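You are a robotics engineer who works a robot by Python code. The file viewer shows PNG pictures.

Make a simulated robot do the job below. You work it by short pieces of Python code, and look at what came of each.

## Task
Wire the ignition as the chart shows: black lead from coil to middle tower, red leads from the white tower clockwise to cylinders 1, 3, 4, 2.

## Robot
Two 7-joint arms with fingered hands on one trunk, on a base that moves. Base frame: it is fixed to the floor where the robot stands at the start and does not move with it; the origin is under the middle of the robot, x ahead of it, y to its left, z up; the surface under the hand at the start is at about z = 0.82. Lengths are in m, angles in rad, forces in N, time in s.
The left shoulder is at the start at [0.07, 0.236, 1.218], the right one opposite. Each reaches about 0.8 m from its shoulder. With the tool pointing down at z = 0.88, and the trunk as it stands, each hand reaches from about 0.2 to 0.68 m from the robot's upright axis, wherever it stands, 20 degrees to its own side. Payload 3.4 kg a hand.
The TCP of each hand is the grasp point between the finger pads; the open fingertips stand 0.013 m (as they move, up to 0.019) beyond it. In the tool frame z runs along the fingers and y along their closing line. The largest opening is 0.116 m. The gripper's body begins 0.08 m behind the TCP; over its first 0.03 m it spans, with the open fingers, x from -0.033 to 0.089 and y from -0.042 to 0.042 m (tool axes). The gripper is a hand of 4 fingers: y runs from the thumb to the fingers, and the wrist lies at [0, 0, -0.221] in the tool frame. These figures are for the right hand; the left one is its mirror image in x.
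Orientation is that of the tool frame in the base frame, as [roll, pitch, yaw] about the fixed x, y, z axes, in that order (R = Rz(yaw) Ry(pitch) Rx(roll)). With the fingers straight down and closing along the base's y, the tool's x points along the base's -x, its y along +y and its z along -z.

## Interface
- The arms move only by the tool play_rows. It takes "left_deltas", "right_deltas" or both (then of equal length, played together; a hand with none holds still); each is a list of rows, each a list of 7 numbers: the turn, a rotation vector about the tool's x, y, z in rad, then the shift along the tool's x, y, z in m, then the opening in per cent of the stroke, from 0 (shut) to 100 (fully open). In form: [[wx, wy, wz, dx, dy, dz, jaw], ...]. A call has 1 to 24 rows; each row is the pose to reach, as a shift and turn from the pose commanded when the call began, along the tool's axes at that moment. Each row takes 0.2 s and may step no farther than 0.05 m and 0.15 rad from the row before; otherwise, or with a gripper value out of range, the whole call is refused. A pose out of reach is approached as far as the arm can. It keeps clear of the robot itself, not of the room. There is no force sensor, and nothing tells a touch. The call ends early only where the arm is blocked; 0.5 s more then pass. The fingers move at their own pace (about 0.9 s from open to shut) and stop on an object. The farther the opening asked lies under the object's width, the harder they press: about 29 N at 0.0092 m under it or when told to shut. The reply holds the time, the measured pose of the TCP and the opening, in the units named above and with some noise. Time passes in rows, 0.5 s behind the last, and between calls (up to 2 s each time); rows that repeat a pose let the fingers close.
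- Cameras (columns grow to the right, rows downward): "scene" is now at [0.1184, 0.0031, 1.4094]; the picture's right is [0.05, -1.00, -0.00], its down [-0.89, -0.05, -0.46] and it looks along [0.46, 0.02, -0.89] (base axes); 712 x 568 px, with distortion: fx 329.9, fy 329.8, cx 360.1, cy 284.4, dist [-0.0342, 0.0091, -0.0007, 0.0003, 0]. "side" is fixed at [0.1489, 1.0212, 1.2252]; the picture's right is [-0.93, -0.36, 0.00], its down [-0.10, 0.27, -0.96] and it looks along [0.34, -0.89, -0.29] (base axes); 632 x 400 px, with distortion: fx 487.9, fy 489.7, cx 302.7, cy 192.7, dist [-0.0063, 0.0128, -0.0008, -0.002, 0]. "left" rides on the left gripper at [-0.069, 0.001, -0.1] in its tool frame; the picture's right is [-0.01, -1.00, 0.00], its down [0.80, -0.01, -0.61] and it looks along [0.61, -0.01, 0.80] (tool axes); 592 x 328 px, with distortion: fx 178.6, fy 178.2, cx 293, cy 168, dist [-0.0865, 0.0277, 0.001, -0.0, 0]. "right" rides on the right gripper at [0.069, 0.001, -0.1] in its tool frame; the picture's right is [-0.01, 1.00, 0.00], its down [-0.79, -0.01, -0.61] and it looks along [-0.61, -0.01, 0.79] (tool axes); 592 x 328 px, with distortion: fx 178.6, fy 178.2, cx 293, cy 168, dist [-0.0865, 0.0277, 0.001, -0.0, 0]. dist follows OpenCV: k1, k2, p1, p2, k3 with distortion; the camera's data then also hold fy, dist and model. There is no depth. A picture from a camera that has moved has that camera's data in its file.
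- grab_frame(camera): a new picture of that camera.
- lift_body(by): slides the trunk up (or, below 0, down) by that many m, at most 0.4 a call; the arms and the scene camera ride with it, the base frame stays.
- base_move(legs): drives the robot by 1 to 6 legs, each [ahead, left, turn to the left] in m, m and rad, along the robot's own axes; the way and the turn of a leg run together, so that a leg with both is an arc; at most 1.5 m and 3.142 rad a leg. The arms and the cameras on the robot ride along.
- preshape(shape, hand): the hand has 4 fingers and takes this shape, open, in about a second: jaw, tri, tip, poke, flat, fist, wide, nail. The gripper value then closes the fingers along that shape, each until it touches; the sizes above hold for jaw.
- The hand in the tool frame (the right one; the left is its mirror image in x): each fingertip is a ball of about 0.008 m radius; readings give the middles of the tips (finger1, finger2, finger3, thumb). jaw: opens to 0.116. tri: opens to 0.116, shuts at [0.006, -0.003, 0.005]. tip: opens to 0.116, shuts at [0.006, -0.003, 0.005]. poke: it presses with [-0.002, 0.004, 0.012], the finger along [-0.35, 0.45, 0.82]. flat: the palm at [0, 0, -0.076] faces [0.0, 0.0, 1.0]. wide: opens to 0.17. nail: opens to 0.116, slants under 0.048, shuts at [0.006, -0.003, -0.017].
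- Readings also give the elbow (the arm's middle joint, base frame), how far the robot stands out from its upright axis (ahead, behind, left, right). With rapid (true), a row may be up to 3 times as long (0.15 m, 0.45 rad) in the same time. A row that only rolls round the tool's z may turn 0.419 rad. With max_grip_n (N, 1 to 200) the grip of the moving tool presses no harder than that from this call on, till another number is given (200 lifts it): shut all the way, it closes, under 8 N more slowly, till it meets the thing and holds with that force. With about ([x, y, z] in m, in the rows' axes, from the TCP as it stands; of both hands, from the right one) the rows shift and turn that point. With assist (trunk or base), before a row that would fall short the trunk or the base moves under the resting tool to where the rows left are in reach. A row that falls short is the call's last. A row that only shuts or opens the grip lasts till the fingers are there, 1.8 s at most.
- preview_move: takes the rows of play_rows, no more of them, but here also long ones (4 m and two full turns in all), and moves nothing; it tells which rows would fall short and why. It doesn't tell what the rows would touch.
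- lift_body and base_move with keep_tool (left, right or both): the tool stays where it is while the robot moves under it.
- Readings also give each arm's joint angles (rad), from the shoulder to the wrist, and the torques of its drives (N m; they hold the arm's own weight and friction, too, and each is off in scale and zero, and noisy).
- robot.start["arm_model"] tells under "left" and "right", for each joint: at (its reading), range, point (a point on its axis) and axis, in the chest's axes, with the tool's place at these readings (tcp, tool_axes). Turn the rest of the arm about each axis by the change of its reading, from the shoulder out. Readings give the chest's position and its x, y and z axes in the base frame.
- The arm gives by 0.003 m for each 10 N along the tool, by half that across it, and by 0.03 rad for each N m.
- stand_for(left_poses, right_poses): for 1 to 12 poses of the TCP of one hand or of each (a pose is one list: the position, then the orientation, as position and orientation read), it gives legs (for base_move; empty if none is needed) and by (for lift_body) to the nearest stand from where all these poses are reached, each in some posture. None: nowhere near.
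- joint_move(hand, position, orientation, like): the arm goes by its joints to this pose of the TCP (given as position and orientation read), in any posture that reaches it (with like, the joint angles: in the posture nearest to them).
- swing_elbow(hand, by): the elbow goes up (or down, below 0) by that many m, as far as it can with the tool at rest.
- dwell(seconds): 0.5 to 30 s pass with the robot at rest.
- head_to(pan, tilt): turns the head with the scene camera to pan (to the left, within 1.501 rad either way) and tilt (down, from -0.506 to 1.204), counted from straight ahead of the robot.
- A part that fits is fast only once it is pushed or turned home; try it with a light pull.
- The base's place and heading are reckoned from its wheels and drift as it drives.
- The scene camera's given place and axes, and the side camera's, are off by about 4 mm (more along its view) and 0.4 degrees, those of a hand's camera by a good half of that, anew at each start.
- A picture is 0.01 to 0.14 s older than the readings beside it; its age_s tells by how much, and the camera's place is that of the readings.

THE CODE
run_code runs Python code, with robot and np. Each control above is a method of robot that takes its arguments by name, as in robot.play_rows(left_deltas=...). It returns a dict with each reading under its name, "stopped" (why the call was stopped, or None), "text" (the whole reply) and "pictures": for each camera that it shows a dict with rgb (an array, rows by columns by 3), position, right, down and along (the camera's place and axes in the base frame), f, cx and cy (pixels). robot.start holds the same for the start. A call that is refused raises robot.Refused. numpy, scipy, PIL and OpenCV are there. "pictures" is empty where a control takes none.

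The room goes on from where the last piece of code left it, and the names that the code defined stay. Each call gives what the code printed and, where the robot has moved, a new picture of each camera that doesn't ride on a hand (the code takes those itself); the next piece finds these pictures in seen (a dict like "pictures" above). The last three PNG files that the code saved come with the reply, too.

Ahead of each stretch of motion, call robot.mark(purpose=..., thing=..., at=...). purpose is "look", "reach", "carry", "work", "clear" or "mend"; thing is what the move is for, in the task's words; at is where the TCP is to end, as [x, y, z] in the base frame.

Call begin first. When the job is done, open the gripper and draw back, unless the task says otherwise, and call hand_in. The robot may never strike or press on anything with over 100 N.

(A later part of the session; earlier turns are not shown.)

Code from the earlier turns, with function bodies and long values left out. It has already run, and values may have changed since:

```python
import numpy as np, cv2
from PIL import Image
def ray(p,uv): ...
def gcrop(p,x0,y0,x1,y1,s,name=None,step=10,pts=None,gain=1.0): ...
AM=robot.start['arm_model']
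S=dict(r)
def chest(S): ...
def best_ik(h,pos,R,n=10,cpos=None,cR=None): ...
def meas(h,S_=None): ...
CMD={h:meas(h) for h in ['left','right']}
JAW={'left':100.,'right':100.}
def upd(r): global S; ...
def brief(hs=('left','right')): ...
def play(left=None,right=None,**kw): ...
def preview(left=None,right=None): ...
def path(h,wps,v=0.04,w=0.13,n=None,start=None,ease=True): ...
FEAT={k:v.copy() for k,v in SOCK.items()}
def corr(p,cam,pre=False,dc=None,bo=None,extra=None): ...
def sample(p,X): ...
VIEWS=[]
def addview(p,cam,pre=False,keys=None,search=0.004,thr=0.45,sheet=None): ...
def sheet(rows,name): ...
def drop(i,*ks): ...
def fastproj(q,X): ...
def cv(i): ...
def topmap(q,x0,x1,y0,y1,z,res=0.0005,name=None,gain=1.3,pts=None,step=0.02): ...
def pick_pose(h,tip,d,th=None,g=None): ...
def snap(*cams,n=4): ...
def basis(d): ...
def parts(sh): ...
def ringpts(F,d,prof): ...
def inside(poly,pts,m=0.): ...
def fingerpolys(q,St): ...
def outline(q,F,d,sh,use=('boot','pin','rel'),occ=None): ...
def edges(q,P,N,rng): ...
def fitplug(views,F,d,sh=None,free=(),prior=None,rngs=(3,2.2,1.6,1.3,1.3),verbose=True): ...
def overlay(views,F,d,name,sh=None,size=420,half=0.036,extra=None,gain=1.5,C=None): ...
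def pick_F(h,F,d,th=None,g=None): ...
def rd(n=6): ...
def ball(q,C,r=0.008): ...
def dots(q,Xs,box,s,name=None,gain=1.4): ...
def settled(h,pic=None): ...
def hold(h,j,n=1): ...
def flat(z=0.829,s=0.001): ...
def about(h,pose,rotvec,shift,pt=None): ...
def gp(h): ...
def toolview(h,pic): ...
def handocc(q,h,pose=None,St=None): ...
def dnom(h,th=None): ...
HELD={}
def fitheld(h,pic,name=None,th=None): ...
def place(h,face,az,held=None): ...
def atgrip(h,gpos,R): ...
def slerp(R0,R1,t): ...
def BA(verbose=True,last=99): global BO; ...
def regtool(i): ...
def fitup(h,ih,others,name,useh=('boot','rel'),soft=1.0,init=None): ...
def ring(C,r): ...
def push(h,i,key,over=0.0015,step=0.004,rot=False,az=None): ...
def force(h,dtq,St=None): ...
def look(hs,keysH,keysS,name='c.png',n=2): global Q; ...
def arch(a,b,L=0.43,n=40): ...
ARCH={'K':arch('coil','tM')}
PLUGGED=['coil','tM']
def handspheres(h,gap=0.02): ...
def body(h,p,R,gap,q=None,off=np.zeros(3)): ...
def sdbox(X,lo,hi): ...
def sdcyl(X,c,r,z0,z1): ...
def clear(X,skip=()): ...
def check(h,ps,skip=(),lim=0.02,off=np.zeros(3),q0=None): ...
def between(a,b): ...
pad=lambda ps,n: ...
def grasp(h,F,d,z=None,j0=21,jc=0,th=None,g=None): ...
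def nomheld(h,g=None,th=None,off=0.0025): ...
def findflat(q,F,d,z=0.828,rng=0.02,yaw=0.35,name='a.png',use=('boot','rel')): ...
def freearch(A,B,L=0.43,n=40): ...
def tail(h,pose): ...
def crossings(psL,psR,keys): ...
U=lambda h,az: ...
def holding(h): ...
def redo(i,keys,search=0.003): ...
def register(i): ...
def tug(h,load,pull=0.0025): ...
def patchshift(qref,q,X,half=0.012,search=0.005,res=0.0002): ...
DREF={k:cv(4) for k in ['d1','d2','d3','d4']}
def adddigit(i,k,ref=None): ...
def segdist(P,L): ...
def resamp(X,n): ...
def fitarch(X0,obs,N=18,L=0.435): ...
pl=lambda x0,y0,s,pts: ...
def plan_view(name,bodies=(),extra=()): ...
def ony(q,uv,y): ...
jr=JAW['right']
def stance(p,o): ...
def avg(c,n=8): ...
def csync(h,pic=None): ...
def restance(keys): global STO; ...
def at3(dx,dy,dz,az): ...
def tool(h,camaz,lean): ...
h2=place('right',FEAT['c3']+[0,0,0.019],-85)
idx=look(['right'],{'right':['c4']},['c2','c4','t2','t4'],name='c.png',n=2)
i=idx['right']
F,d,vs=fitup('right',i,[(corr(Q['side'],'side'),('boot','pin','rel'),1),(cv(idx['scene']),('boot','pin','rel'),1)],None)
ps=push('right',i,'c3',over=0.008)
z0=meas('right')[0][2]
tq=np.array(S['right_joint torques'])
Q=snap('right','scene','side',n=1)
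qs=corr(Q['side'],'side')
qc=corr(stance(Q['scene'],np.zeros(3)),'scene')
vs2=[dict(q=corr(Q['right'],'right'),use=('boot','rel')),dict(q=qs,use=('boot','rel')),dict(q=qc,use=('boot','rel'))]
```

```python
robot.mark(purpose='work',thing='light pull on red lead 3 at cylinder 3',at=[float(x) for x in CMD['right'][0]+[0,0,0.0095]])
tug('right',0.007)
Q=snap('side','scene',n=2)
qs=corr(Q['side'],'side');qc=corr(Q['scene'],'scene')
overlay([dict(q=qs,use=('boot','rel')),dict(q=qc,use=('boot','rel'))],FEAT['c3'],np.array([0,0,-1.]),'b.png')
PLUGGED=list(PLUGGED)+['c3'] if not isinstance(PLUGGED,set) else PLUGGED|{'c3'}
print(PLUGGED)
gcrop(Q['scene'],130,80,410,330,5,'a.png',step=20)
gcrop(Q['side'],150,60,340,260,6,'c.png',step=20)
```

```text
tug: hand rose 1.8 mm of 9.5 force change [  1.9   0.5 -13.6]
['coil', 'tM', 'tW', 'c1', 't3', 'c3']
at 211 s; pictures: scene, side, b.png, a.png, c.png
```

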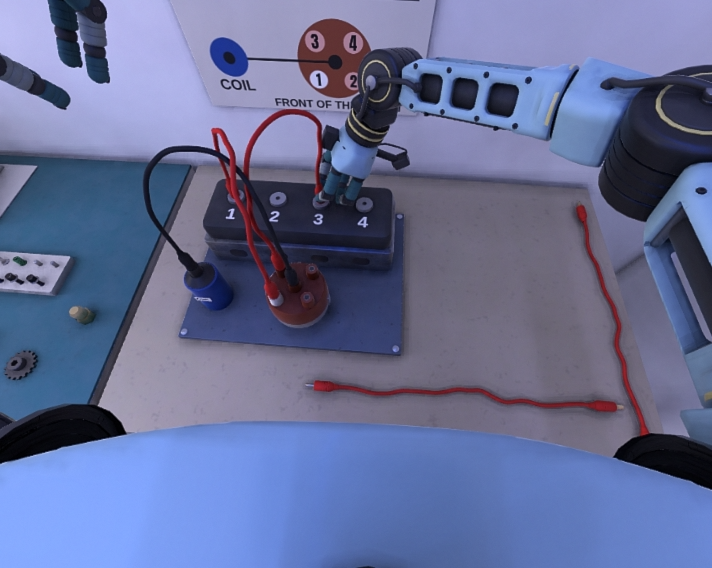

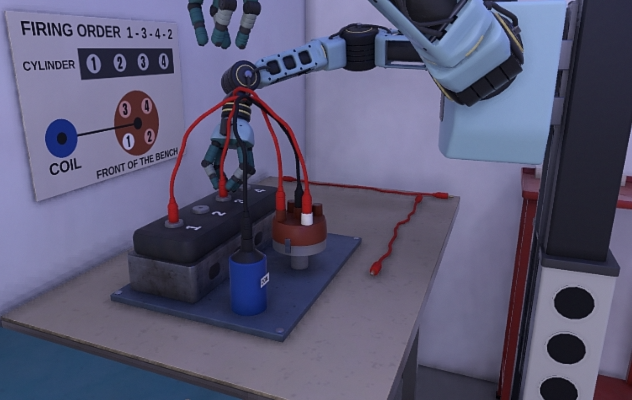

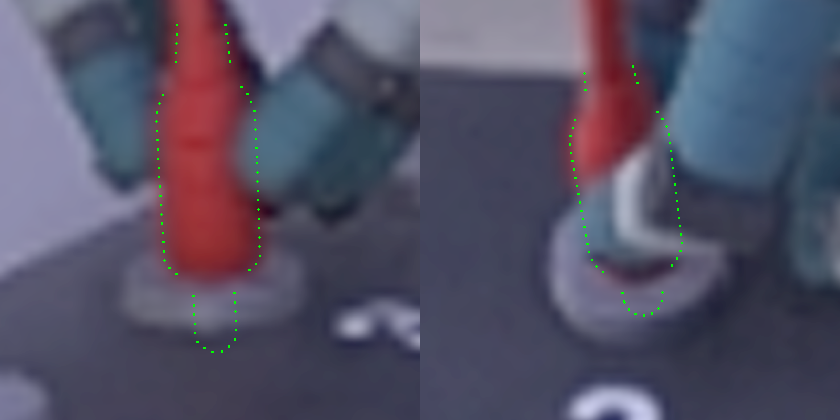

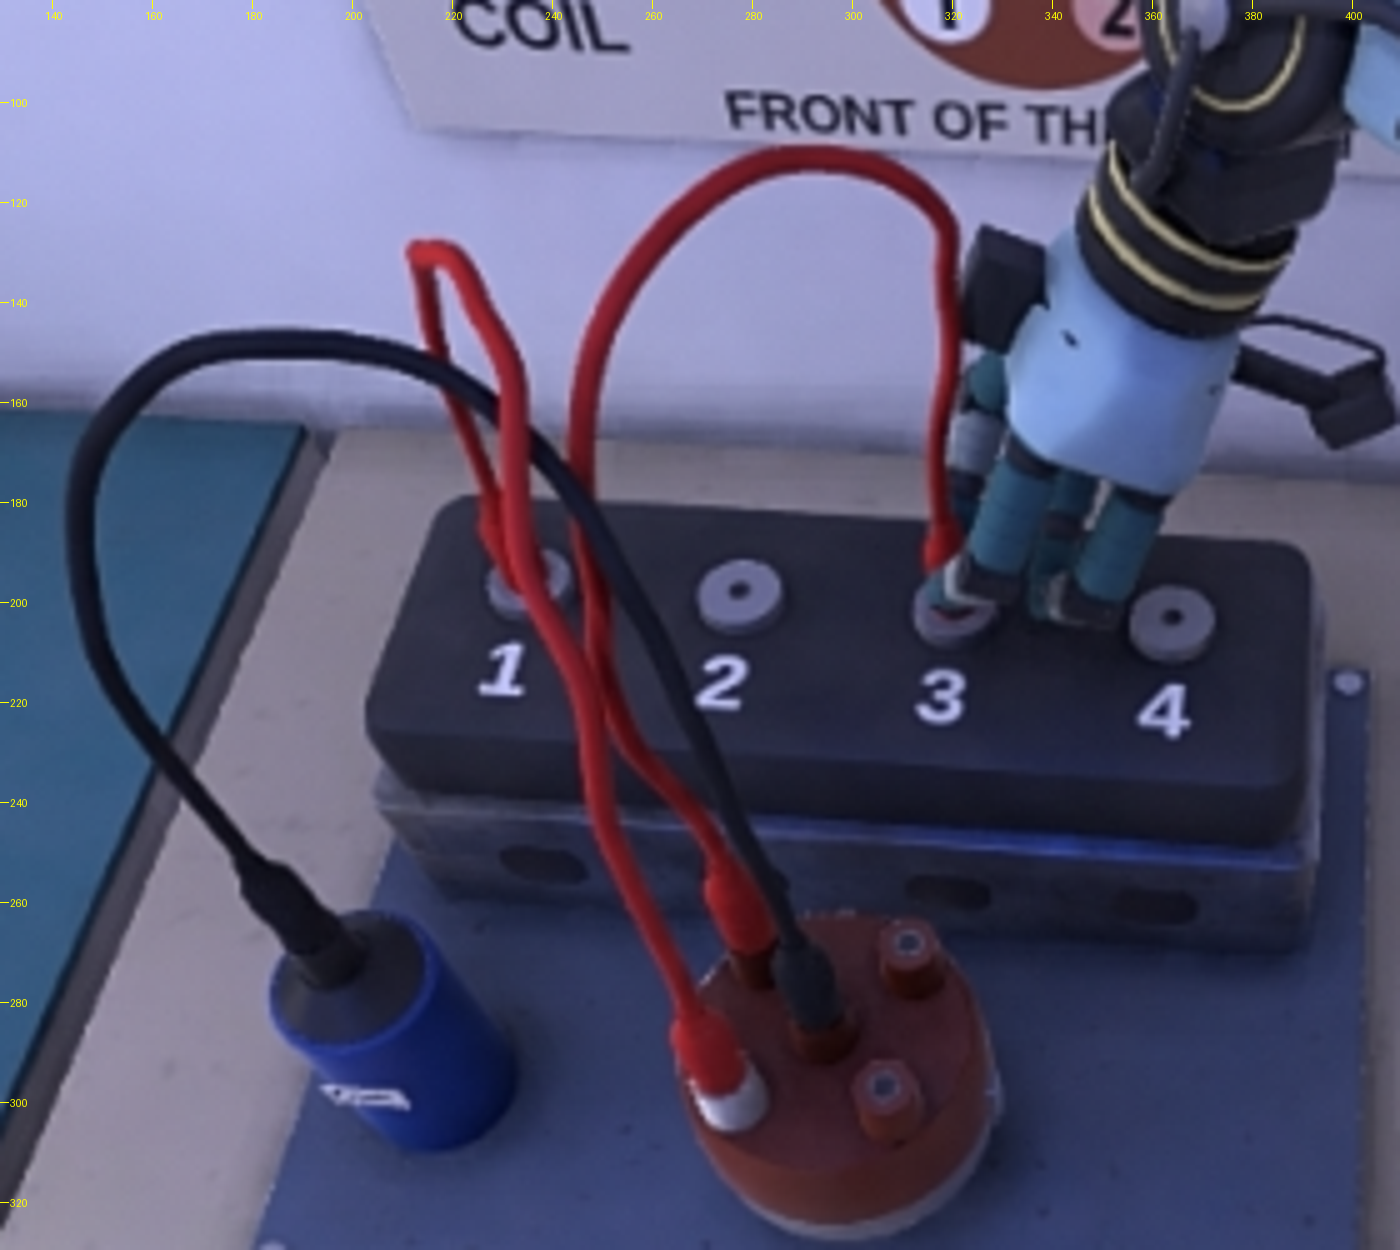

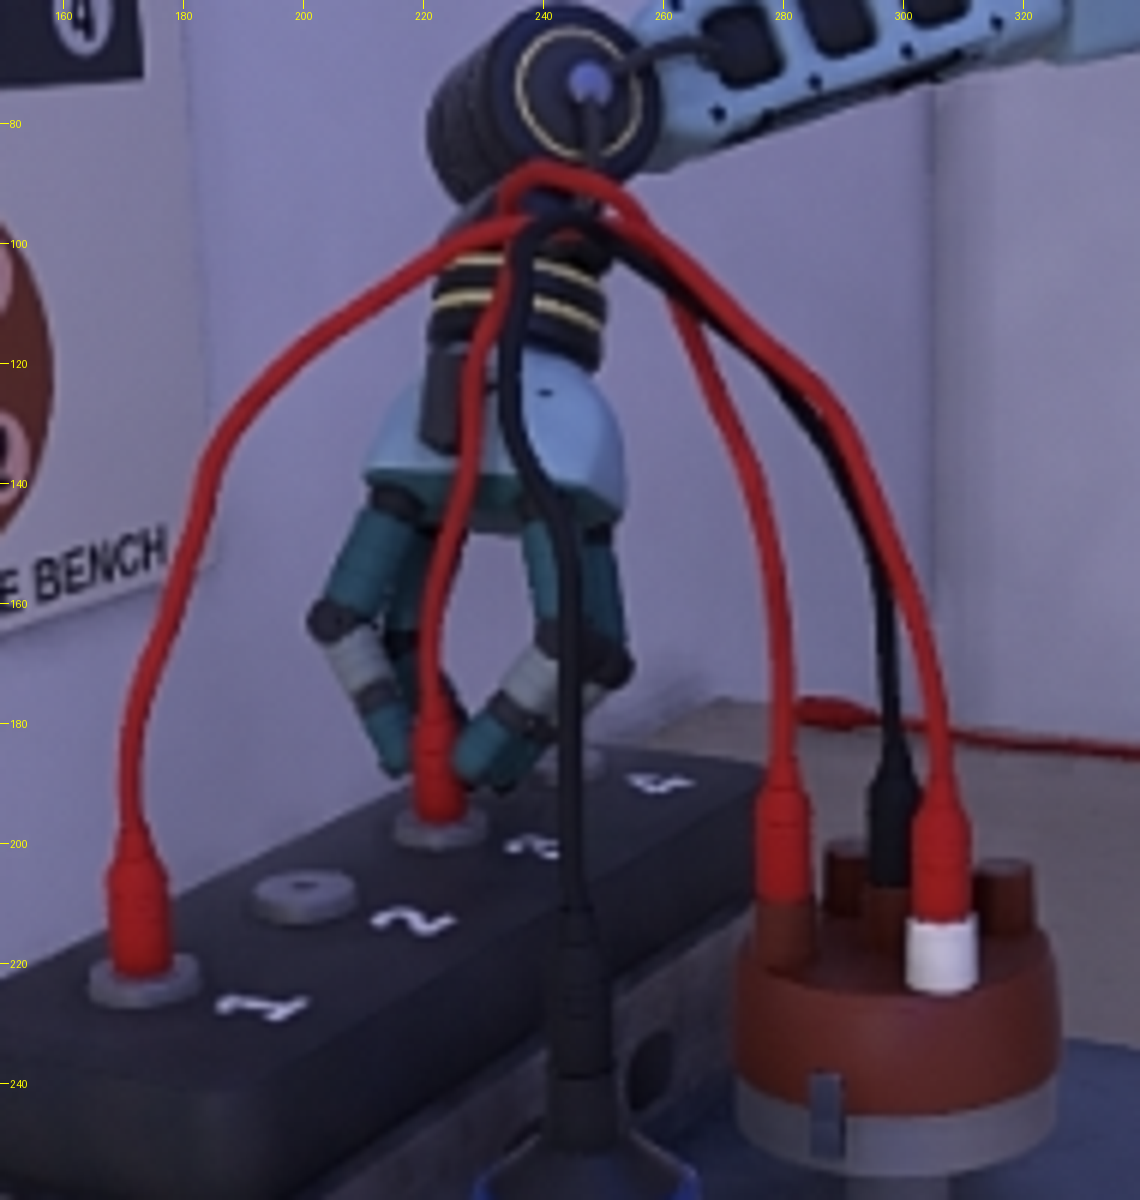

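```python
Lc=pl(130,80,5,[(725,850),(690,800),(630,740),(603,690),(597,600),(582,480),(583,400),(600,320),(650,240),(720,180),(810,156),(890,175),(945,230),(948,330),(942,430),(938,520)])
Ls=pl(150,60,6,[(782,750),(779,620),(760,490),(720,400),(680,310),(630,210),(580,180),(540,170),(510,200),(497,300),(475,360),(465,470),(445,560),(430,630),(432,690)])
ARCH['3']=fitarch(arch('t3','c3'),[(qc,Lc),(qs,Ls)])
print(ARCH['3'][::6].round(3))
W=Image.fromarray(np.uint8(np.clip(Q['scene']['rgb'],0,255)))
plan_view('a.png')
dots(qc,np.vstack([ARCH[k] for k in ARCH]),(130,80,410,330),4,'b.png')
dots(qs,np.vstack([ARCH[k] for k in ARCH]),(150,60,340,260),5,'c.png')
```

```text
cost 13.1 len 0.427
[[0.483 0.255 0.994]
 [0.483 0.258 1.03 ]
 [0.482 0.267 1.066]
 [0.497 0.264 1.1  ]
 [0.515 0.261 1.132]
 [0.541 0.249 1.155]
 [0.572 0.229 1.157]
 [0.596 0.205 1.143]
 [0.61  0.188 1.114]
 [0.619 0.192 1.078]
 [0.624 0.198 1.042]
 [0.63  0.204 1.006]]
at 211 s; pictures: a.png, b.png, c.png
```

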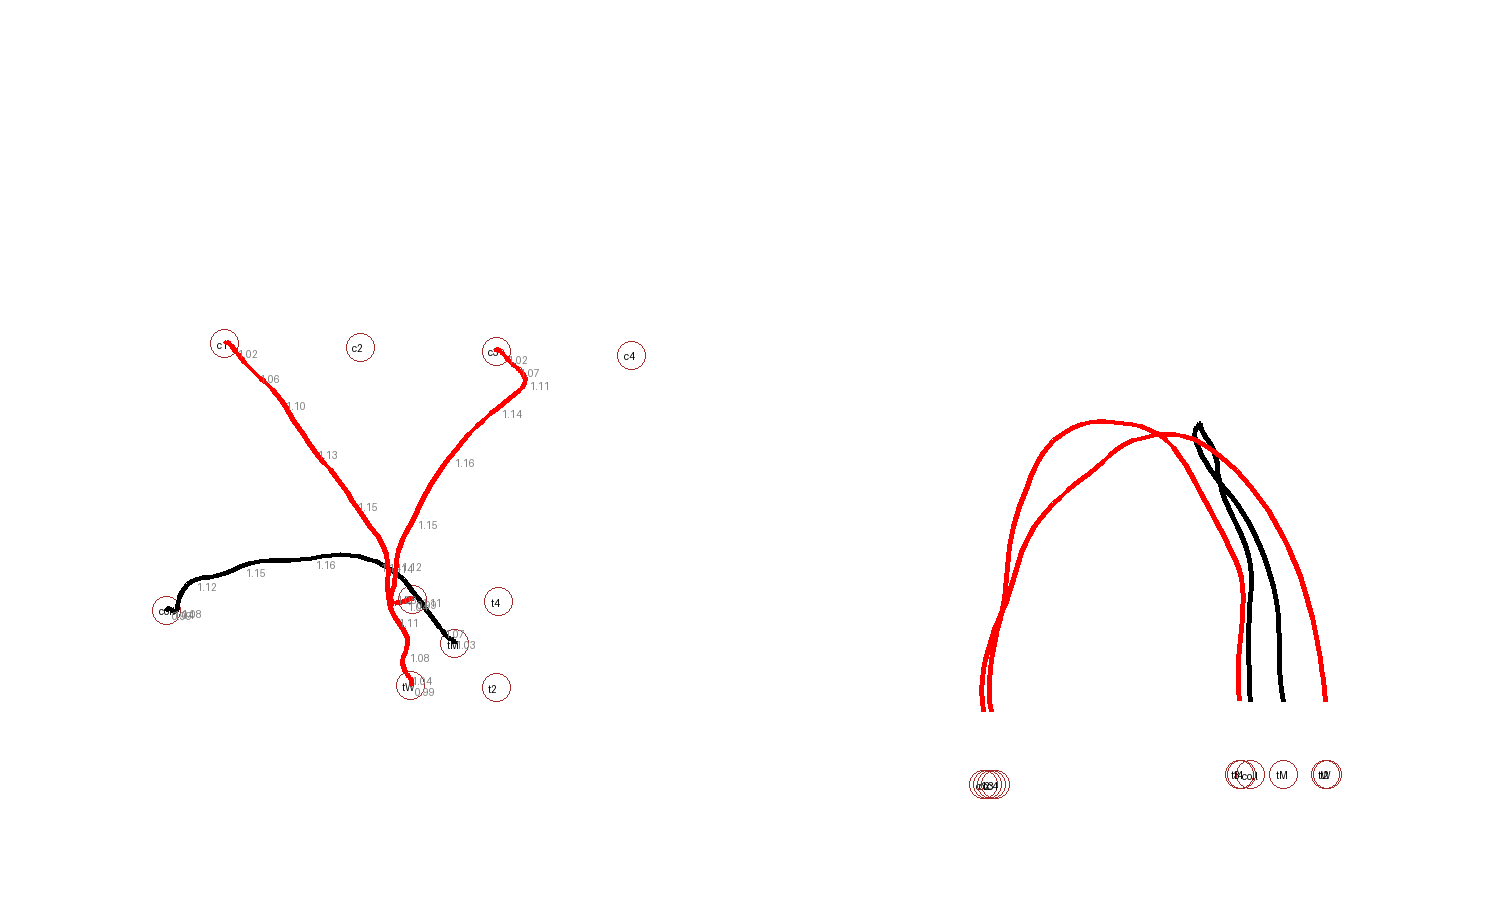

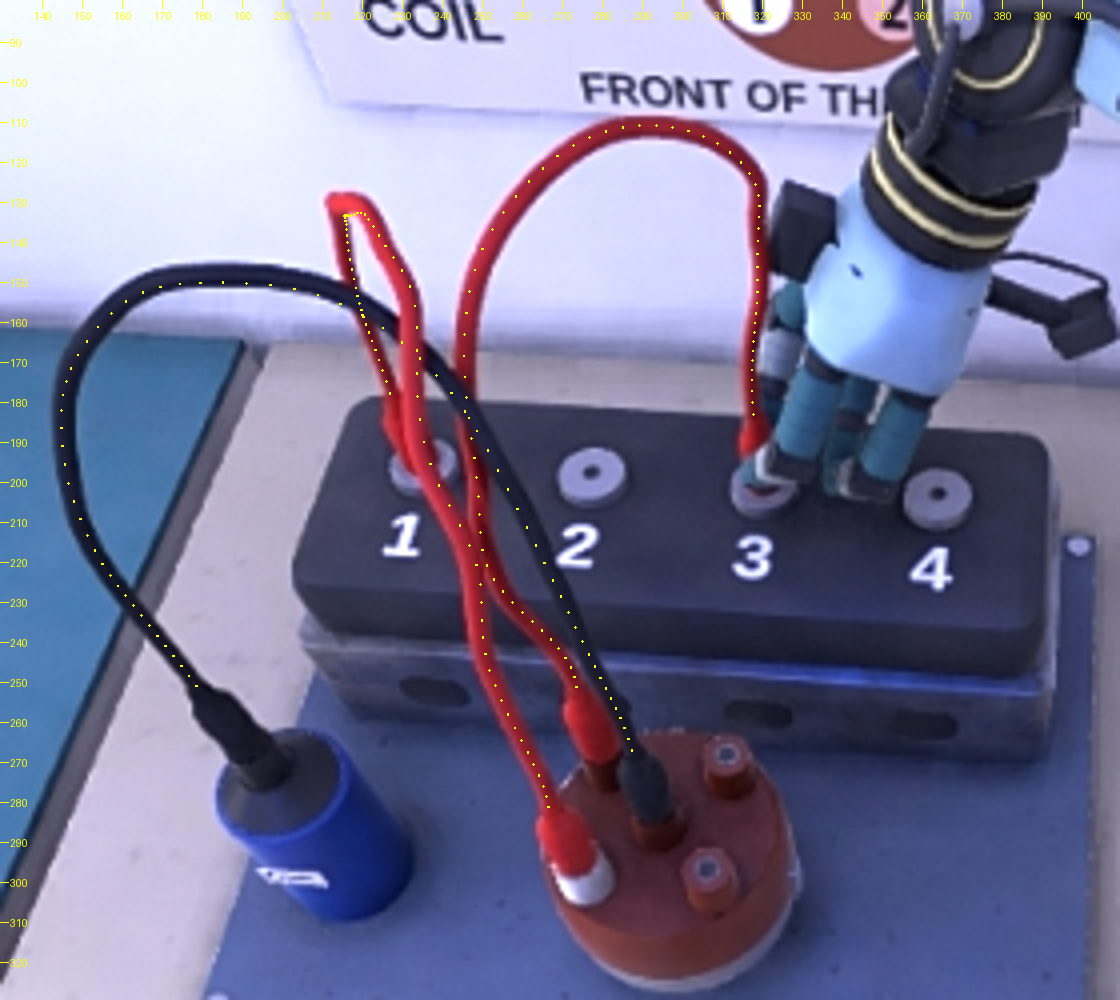

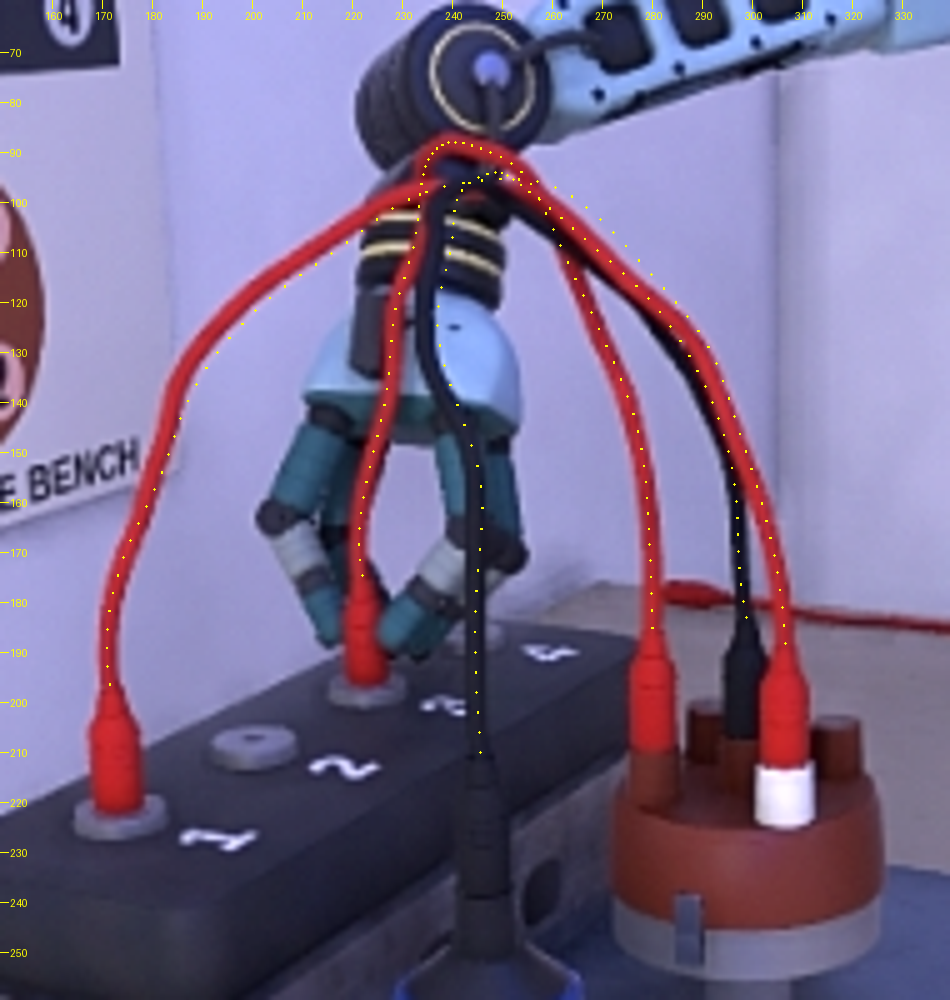

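```python
print({k:v for k,v in S.items() if k not in('text',)})
print(np.array(AM['left']['range']).T, np.array(AM['right']['range']).T)
pL=avg('left',1)
Image.fromarray(np.uint8(np.clip(pL['rgb'],0,255))).resize((1480,820),Image.LANCZOS).save('a.png')
for uv in [(410,390),(410,330)]:
    r_=ray(qs,uv);r_=r_[1] if isinstance(r_,tuple) else r_
    for x in (0.23,0.26,0.29): print(uv,(qs['position']+r_*(x-qs['position'][0])/r_[0]).round(3))
```

```text
{'stopped': None, 'time': 208.7, 'left_position': [0.5054, 0.3961, 1.2414], 'left_orientation': [-3.136, 0.086, -2.088], 'left_finger_gap': 0.024, 'left_shape': 'tip', 'left_fingertips': [[-0.0186, 0.0203, 0.0052], [0.019, 0.0195, 0.0051], [0.0192, -0.0199, 0.0045], [-0.0195, -0.0199, 0.0048]], 'left_joint angles': [2.47, 1.011, -1.869, 1.78, -1.1, 1.95, 0.25], 'left_joint torques': [8.56, -3.95, 4.95, -2.03, 0.0, 0.17, 0.05], 'left_elbow': [0.2798, 0.5592, 1.3402], 'right_position': [0.6297, 0.1851, 0.962], 'right_orientation': [3.136, 0.435, -1.476], 'right_finger_gap': 0.0076, 'right_shape': 'jaw', 'right_fingertips': [[0.0195, 0.0056, 0.002], [-0.0191, 0.0117, 0.0044], [-0.0195, -0.0133, 0.0044], [0.0189, -0.0034, 0.0012]], 'right_joint angles': [1.653, 0.131, -1.88, 1.129, -1.038, 1.025, 0.74], 'right_joint torques': [10.87, 1.14, 4.09, -0.77, 0.14, -0.25, -0.05], 'right_elbow': [0.4428, -0.1353, 1.228], "right joints allow a turn about the tool's z of": [2.618, -3.665], 'trunk travel left (down, up)': [-0.722, 0.218], 'robot x, y, heading': [0.1005, 0.1077, 0.0], 'stands out': [0.593, 0.263, 0.525, 0.317], 'chest position': [0.1035, 0.1096, 1.2154], 'chest axes': [[1.0, 0.0014, -0.0029], [-0.0014, 1.0, -0.0009], [0.0029, 0.0009, 1.0]], 'head pan, tilt': [0.052, 1.087]}
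[[-1.1519 -0.4014 -2.5656  0.0349 -2.8623 -2.0071 -3.002 ]
 [ 2.9671  2.5656  2.5656  2.5133  2.8623  2.0071  3.002 ]] [[-1.1519 -0.4014 -2.5656  0.0349 -2.8623 -2.0071 -3.002 ]
 [ 2.9671  2.5656  2.5656  2.5133  2.8623  2.0071  3.002 ]]
(410, 390) [0.23  0.267 0.645]
(410, 390) [ 0.26  -0.007  0.433]
(410, 390) [ 0.29  -0.282  0.221]
(410, 330) [0.23  0.332 0.805]
(410, 330) [0.26  0.082 0.651]
(410, 330) [ 0.29  -0.169  0.497]
at 213 s; pictures: a.png
```

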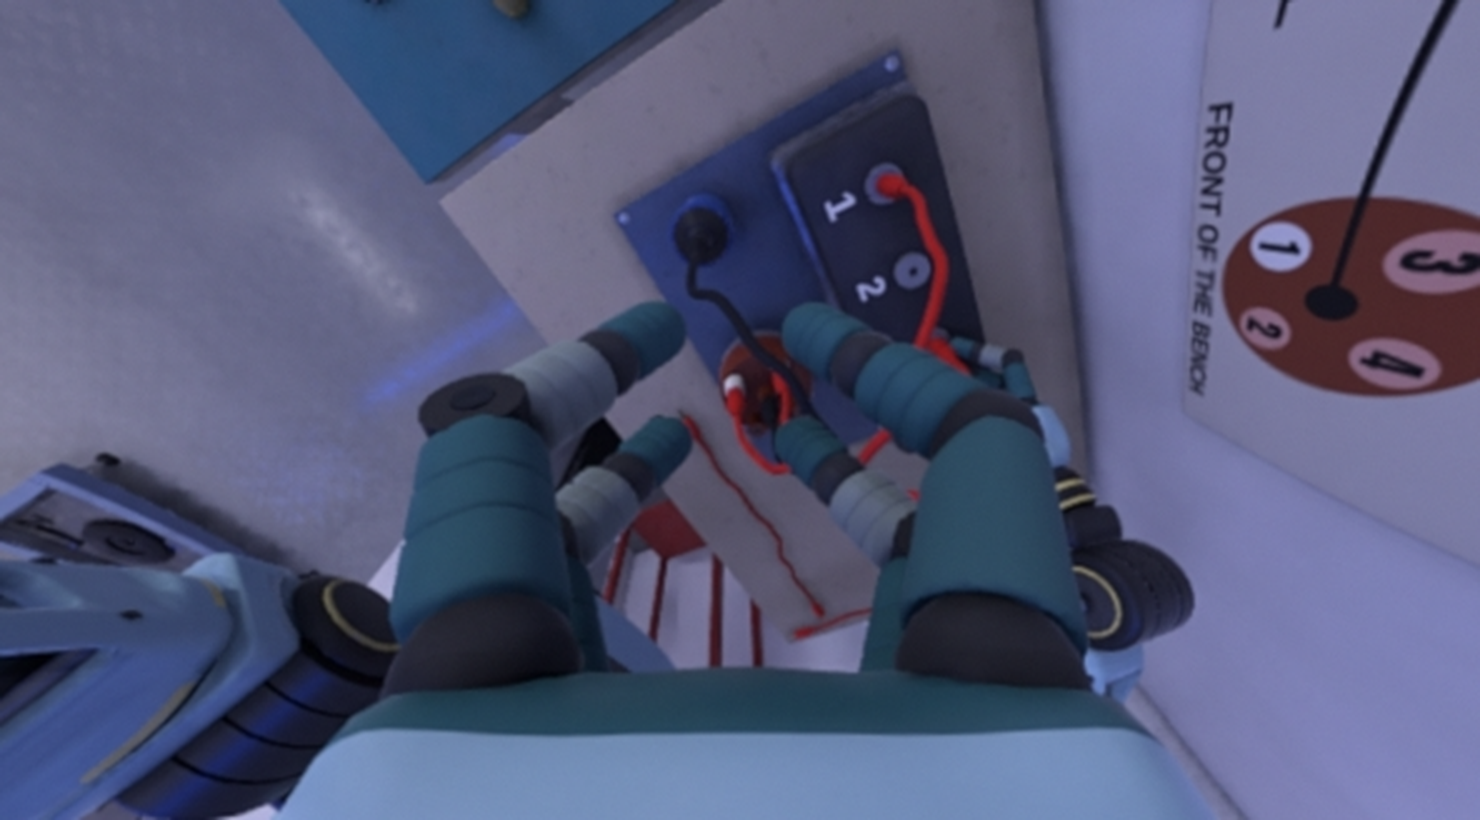

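```python
HL=dict(HELD)
nomheld('left',0.0228,np.radians(28));nomheld('right',0.0228,np.radians(26.5))
c0,cR=chest(S);b0=np.array([0.1005,0.1077,0])
def mg(h,pose,b,n=4):
    o=best_ik(h,pose[0],pose[1],n=n,cpos=c0+np.array(b)-b0,cR=cR);return round(float(o[0][0]),2) if o else None
BL=np.array([0.321,0.197,0.828]);BR=np.array([0.310,-0.313,0.828]);DF=np.array([0.755,-0.364,0.828])
t28=np.radians(28);t26=np.radians(26.5)
for b in [(0.0,0.0,0),(0.0,0.03,0),(0.02,0.02,0),(0.02,0.02,-0.05),(0.04,0.03,0),(0.0,0.06,0)]:
    print(b,'BL',mg('left',pick_F('left',BL,[0,1,0],t28,0.0228),b),'BR',mg('right',pick_F('right',BR,[0,-1,0],t26,0.0228),b),'DF',mg('right',pick_F('right',DF,[1,0,0],t26,0.0228),b),
      't4',[mg('left',place('left',FEAT['t4'],u),b) for u in(-40,-60,-80,-100)],'c4',[mg('right',place('right',FEAT['c4'],u),b) for u in(-90,-110,-130,-150)])
for h,k,us in (('left','t4',range(-130,10,15)),('right','c4',range(-180,-40,15))):
    for u in us:
        p,R=place(h,FEAT[k],u);X=body(h,p,R,0.02);c=clear(X,(k,))
        print(k,u,{a:(round(float(v[0]),3),v[1]) for a,v in c.items() if v[0]<0.02})
```

```text
(0.0, 0.0, 0) BL 0.12 BR 0.17 DF 0.43 t4 [0.21, 0.26, 0.31, 0.38] c4 [None, 0.2, 0.33, 0.29]
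(0.0, 0.03, 0) BL 0.09 BR 0.2 DF 0.65 t4 [0.2, 0.25, 0.31, 0.38] c4 [None, 0.37, 0.45, 0.42]
(0.02, 0.02, 0) BL 0.11 BR 0.2 DF 0.46 t4 [0.23, 0.27, 0.32, 0.38] c4 [None, 0.43, 0.48, 0.43]
(0.02, 0.02, -0.05) BL 0.14 BR 0.18 DF 1.07 t4 [0.18, 0.22, 0.28, 0.34] c4 [0.12, 0.44, 0.49, 0.44]
(0.04, 0.03, 0) BL 0.1 BR 0.22 DF 0.44 t4 [0.26, 0.29, 0.33, 0.38] c4 [0.39, 0.54, 0.57, 0.51]
(0.0, 0.06, 0) BL 0.04 BR 0.24 DF 0.49 t4 [0.19, 0.24, 0.3, 0.37] c4 [None, 0.49, 0.56, 0.53]
t4 -130 {'cap': (0.017, 'finger'), 'tW': (0.019, 'finger'), 'tM': (-0.003, 'finger'), 't2': (0.005, 'finger'), 'archK': (0.002, 'finger'), 'arch1': (0.019, 'finger')}
t4 -115 {'cap': (0.017, 'finger'), 'tM': (0.004, 'finger'), 't2': (0.014, 'finger'), 'archK': (0.011, 'finger')}
t4 -100 {'cap': (0.018, 'finger'), 'tM': (0.01, 'finger'), 'archK': (0.018, 'finger')}
t4 -85 {'tM': (0.014, 'finger')}
t4 -70 {'tM': (0.019, 'finger')}
t4 -55 {}
t4 -40 {}
t4 -25 {'tM': (0.019, 'finger'), 't3': (0.016, 'finger'), 'arch3': (-0.005, 'wrist')}
t4 -10 {'tM': (0.015, 'finger'), 't3': (0.008, 'finger'), 'arch3': (-0.032, 'wrist')}
t4 5 {'cap': (0.018, 'finger'), 'tM': (0.01, 'finger'), 't3': (-0.004, 'finger'), 'archK': (0.019, 'finger'), 'arch3': (-0.04, 'wrist')}
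c4 -180 {'engine': (0.004, 'finger')}
c4 -165 {'engine': (0.004, 'finger')}
c4 -150 {'engine': (0.004, 'finger')}
c4 -135 {'engine': (0.004, 'finger')}
c4 -120 {'engine': (0.004, 'finger')}
c4 -105 {'engine': (0.004, 'finger')}
c4 -90 {'engine': (0.004, 'finger')}
c4 -75 {'engine': (0.004, 'finger')}
c4 -60 {'engine': (0.004, 'finger')}
c4 -45 {'engine': (0.004, 'finger')}
at 213 s; pictures: none, as the robot has not moved
```

```python
Qs=snap('scene',n=3);qc=corr(Qs['scene'],'scene')
BLF,BLd=findflat(qc,[0.321,0.197,0.828],[0,1,0],name='a.png')
BRF,BRd=findflat(qc,[0.310,-0.313,0.828],[0,-1,0],name='b.png')
DFF,DFd=findflat(qc,[0.755,-0.364,0.828],[1,0,0],name='c.png')
print(BLF,BLd,BRF,BRd,DFF,DFd)
mv=np.array([0.01,0.02,0])-b0
pR0,RR0=CMD['right'];st=(pR0-[0,0,0.002],RR0,22)
WR=atgrip('right',np.array([0.36,-0.27,0.97])-mv,tool('right',-90,-15))
wR=[(st[0]-RR0[:,2]*0.045,RR0,22),(*atgrip('right',[0.58,0.06,1.02],tool('right',-87,17)),22),(*WR,24)]
psR=[st,st]+path('right',wR,start=st,v=0.04)
b=check('right',psR,skip=('c3',));print(preview(None,psR))
```

```text
F [0.322  0.1951 0.828 ] d [ 0.0279  0.9996 -0.0001] sd [0.26 0.35 0.2  0.01 0.01] rms 0.39 {}
F [ 0.3102 -0.3138  0.828 ] d [-0.0311 -0.9995  0.0001] sd [0.24 0.53 0.2  0.01 0.01] rms 0.35 {}
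F [ 0.7472 -0.3661  0.828 ] d [ 0.9998 -0.0185  0.0001] sd [0.81 0.45 0.2  0.02 0.01] rms 0.22 {}
[0.322  0.1951 0.828 ] [ 0.0279  0.9996 -0.0001] [ 0.3102 -0.3138  0.828 ] [-0.0311 -0.9995  0.0001] [ 0.7472 -0.3661  0.828 ] [ 0.9998 -0.0185  0.0001]
right 14 rows; margin 0.18 {'engine': (0.006, 'finger', 1), 'arch3': (-0.003, 'block', 1)}
every row is in reach
right fingertips at the last pose, as now bent (base frame): [[0.446, -0.22, 0.981], [0.44, -0.184, 0.969], [0.466, -0.183, 0.969], [0.455, -0.219, 0.982]]
at 218 s; pictures: scene, side, a.png, b.png, c.png
```

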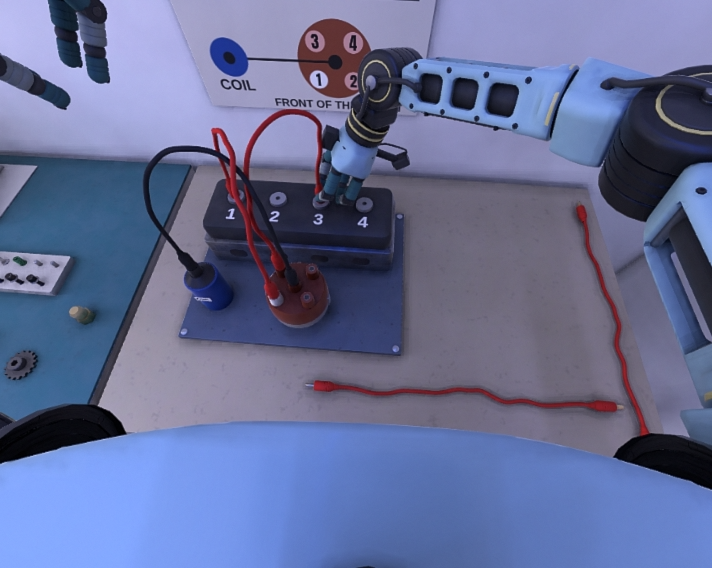

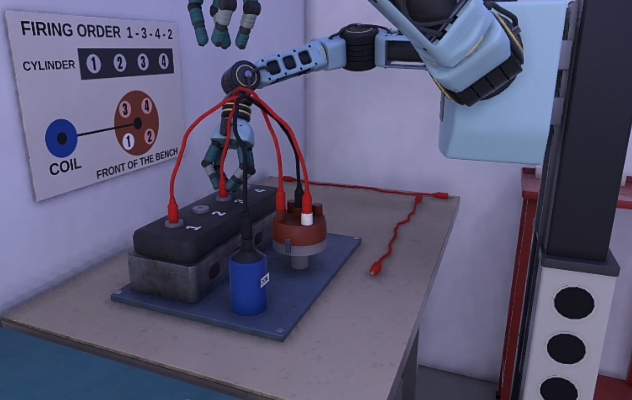

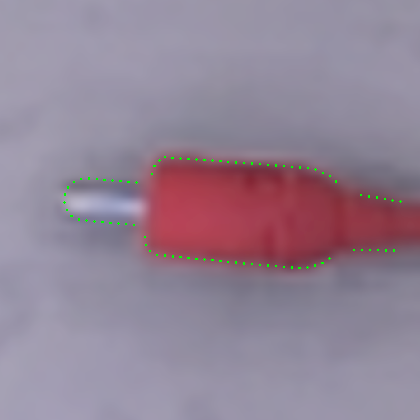

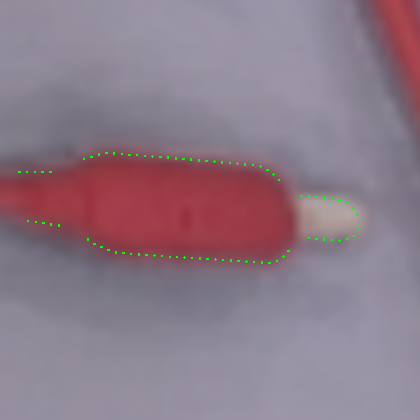

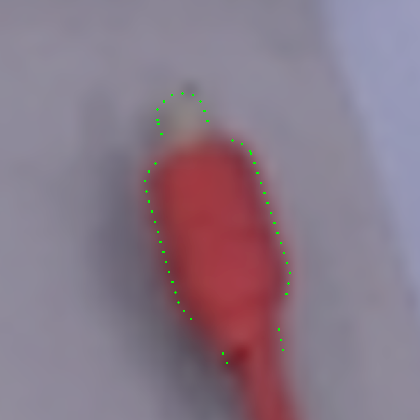

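```python
robot.mark(purpose='clear',thing='red lead 3, plug in cylinder 3',at=[float(x) for x in psR[-1][0]])
r=play(right=psR);brief()
robot.mark(purpose='reach',thing='red lead for cylinder 4',at=[float(x) for x in pick_F('left',BLF,BLd,t28,0.0228)[0]])
r=robot.base_move(legs=[[float(mv[0]),float(mv[1]),0]]);upd(r);print(S['stopped'],S['robot x, y, heading'])
restance(['c2','c4','t2','t4','sFL','sFR','sBR'])
csync('left');csync('right');brief()
```

```text
left p [0.5045 0.3943 1.2412] err mm [-4.3 -1.5 -0.7] rot [-0.001 -0.003  0.006] gap 0.024 q [2.464, 1.014, -1.873, 1.787, -1.103, 1.943, 0.25] elb [0.2841, 0.5632, 1.3443]
right p [ 0.4545 -0.1994  0.9763] err mm [ 3.1 -0.2 -3.5] rot [ 0.008 -0.002  0.009] gap 0.0274 q [2.021, 1.272, -2.143, 2.325, -1.709, 1.597, 1.021] elb [0.2704, -0.3824, 1.2496]
t 221.9 chest [0.1024, 0.1074, 1.2169] stopped None
None [0.0107, 0.0209, 0.002]
stance [ 0.   0.1 -0.4] {'c2': np.float64(0.07), 'c4': np.float64(0.12), 't2': np.float64(0.1), 't4': np.float64(0.02), 'sFL': np.float64(0.05), 'sFR': np.float64(0.27), 'sBR': np.float64(0.26)}
left p [0.4191 0.3091 1.2386] err mm [-1.2  0.9  0.3] rot [0.003 0.002 0.004] gap 0.024 q [2.463, 1.012, -1.873, 1.784, -1.105, 1.943, 0.248] elb [0.1875, 0.4716, 1.3453]
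right p [ 0.3673 -0.2848  0.9755] err mm [-1.3 -0.3 -0.1] rot [0.001 0.003 0.   ] gap 0.0274 q [2.018, 1.269, -2.145, 2.323, -1.709, 1.599, 1.023] elb [0.1844, -0.4711, 1.2486]
t 223.3 chest [0.0157, 0.0221, 1.2177] stopped None
at 223 s; pictures: scene, side
```

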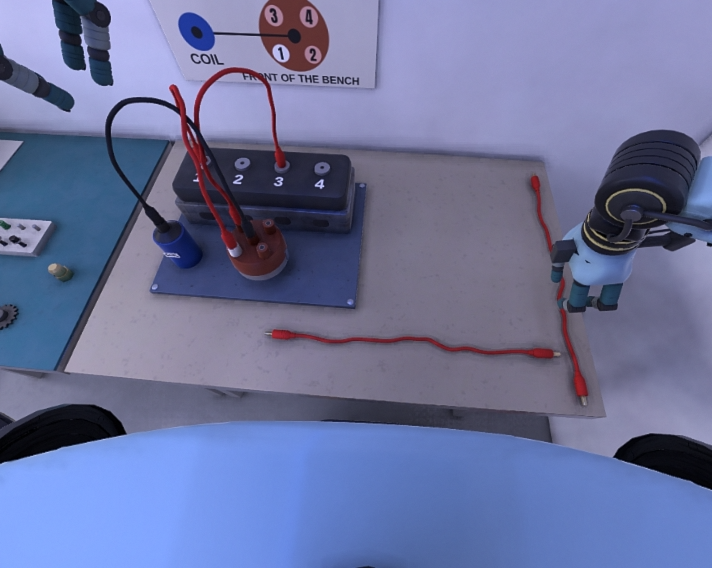

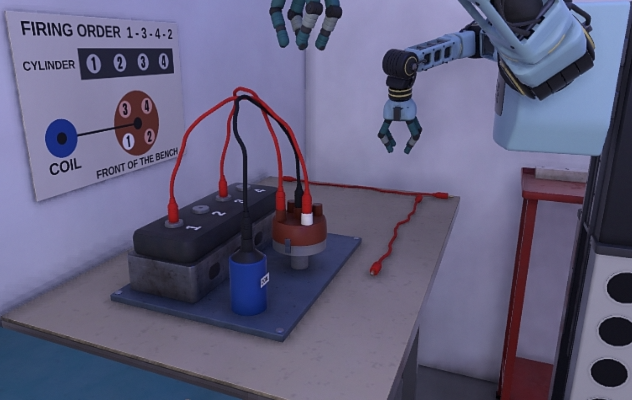

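```python
t28=np.radians(28.5)
pp,Rp=pick_F('left',[BLF[0],BLF[1],0.8258],BLd,t28,0.0228)
hv=(pp-Rp[:,2]*0.035+[0,0,0.015],Rp,24)
wps=[(*atgrip('left',[0.37,0.24,1.09],tool('left',75,-12)),24),(*atgrip('left',[0.33,0.17,0.94],tool('left',87,-42)),24),hv]
ps=path('left',wps,v=0.042)
a=check('left',ps,lim=0.04);b=check('right',hold('right',24));between(a,b)
print(preview(ps+[(pp,Rp,21)]))
```

```text
left 11 rows; margin 0.09 {'arch1': (0.033, 'finger', 3), 'table': (0.03, 'finger', 10), 'plate': (0.033, 'finger', 10)}
right 1 rows; margin 0.21 {}
arms apart [0.42 0.4  0.37 0.34 0.29 0.24 0.19 0.16 0.15 0.13 0.12]
every row is in reach
left fingertips at the last pose, as now bent (base frame): [[0.298, 0.191, 0.861], [0.298, 0.173, 0.828], [0.338, 0.172, 0.828], [0.338, 0.189, 0.862]]
at 223 s; pictures: scene, side
```

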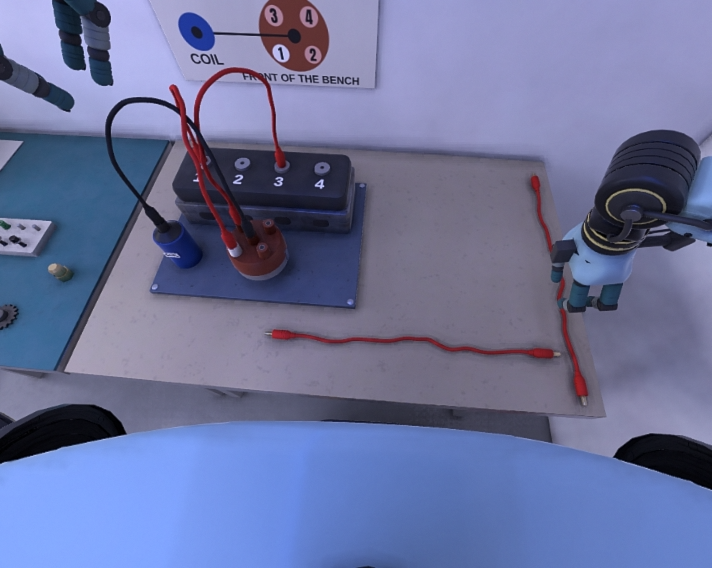

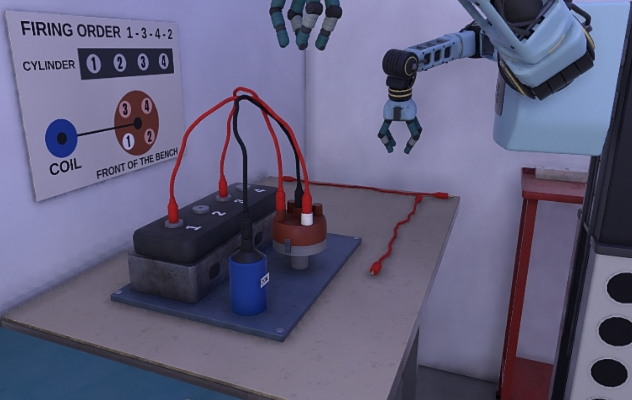

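```python
robot.mark(purpose='reach',thing='red lead for cylinder 4, left plug',at=[float(x) for x in pp])
r=play(left=ps);brief(['left'])
Q=snap('left',n=3)
F,d=findflat(corr(Q['left'],'left'),BLF,BLd,rng=0.009,yaw=0.15)
print(F,d,BLF)
Image.fromarray(np.uint8(np.clip(Q['left']['rgb'],0,255))).resize((1184,656),Image.LANCZOS).save('b.png')
```

```text
left p [0.3186 0.1478 0.8792] err mm [-1.7  2.   2.8] rot [ 0.005 -0.003 -0.004] gap 0.0264 q [1.581, -0.267, -2.367, 1.581, -1.351, 1.831, 1.747] elb [0.3358, 0.1668, 1.2014]
t 226.8 chest [0.0122, 0.0174, 1.2196] stopped None
F [0.3234 0.1964 0.8281] d [ 0.0302  0.9995 -0.0003] sd [0.12 0.28 0.24 0.01 0.01] rms 0.29 {}
[0.3234 0.1964 0.8281] [ 0.0302  0.9995 -0.0003] [0.322  0.1951 0.828 ]
at 227 s; pictures: scene, side, a.png, b.png
```

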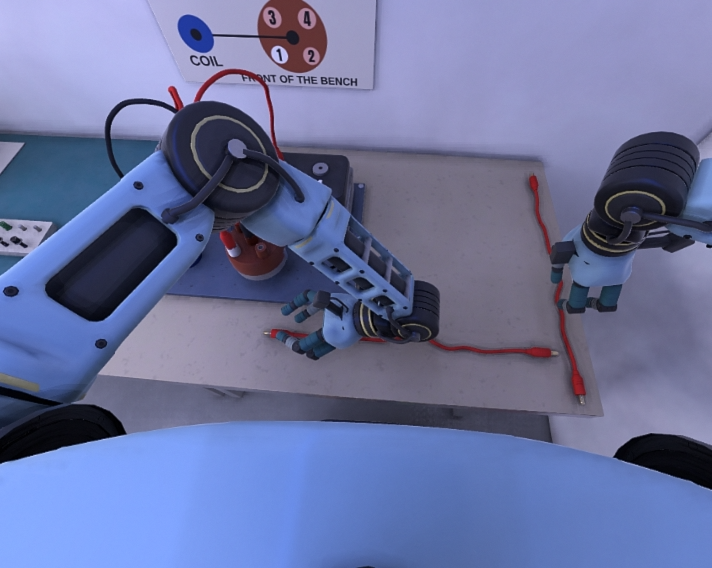

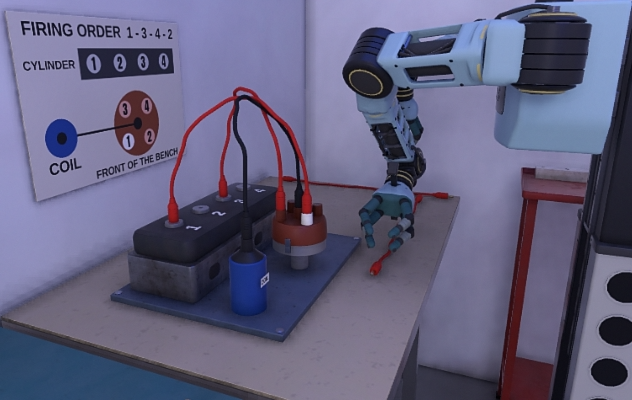

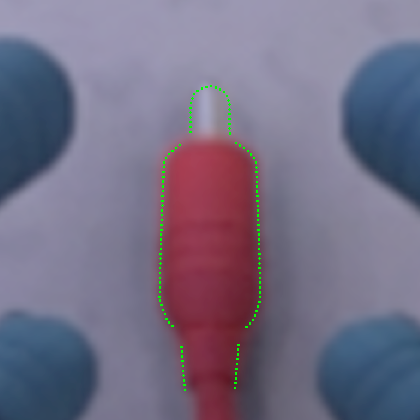

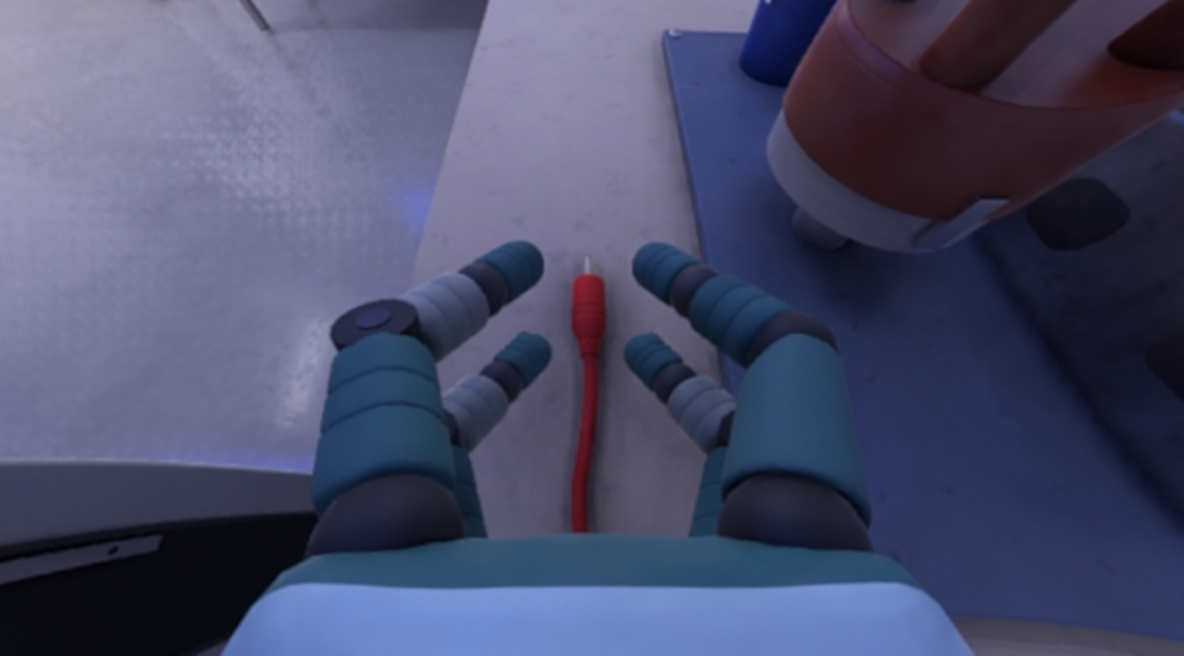

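```python
r=grasp('left',F,d,jc=4,z=0.8258,th=t28,g=0.0228)
pg=avg('left',1)
Image.fromarray(np.uint8(np.clip(pg['rgb'][70:260,180:410],0,255))).resize((920,760),Image.LANCZOS).save('b.png')
print(holding('left'))
```

```text
left p [0.317  0.1765 0.8475] err mm [-5.5 -1.3  2.8] rot [0.008 0.001 0.01 ] gap 0.0114 q [1.499, -0.183, -2.407, 1.59, -1.454, 1.808, 1.756] elb [0.3449, 0.191, 1.175]
t 233.6 chest [0.0116, 0.0178, 1.2167] stopped None
[[-0.0191, 0.0037, 0.001], [0.0185, 0.014, 0.0043], [0.0185, -0.0135, 0.0035], [-0.0191, -0.0061, 0.0012]] [0.3 2.  6.3]
True
at 235 s; pictures: scene, side, b.png
```

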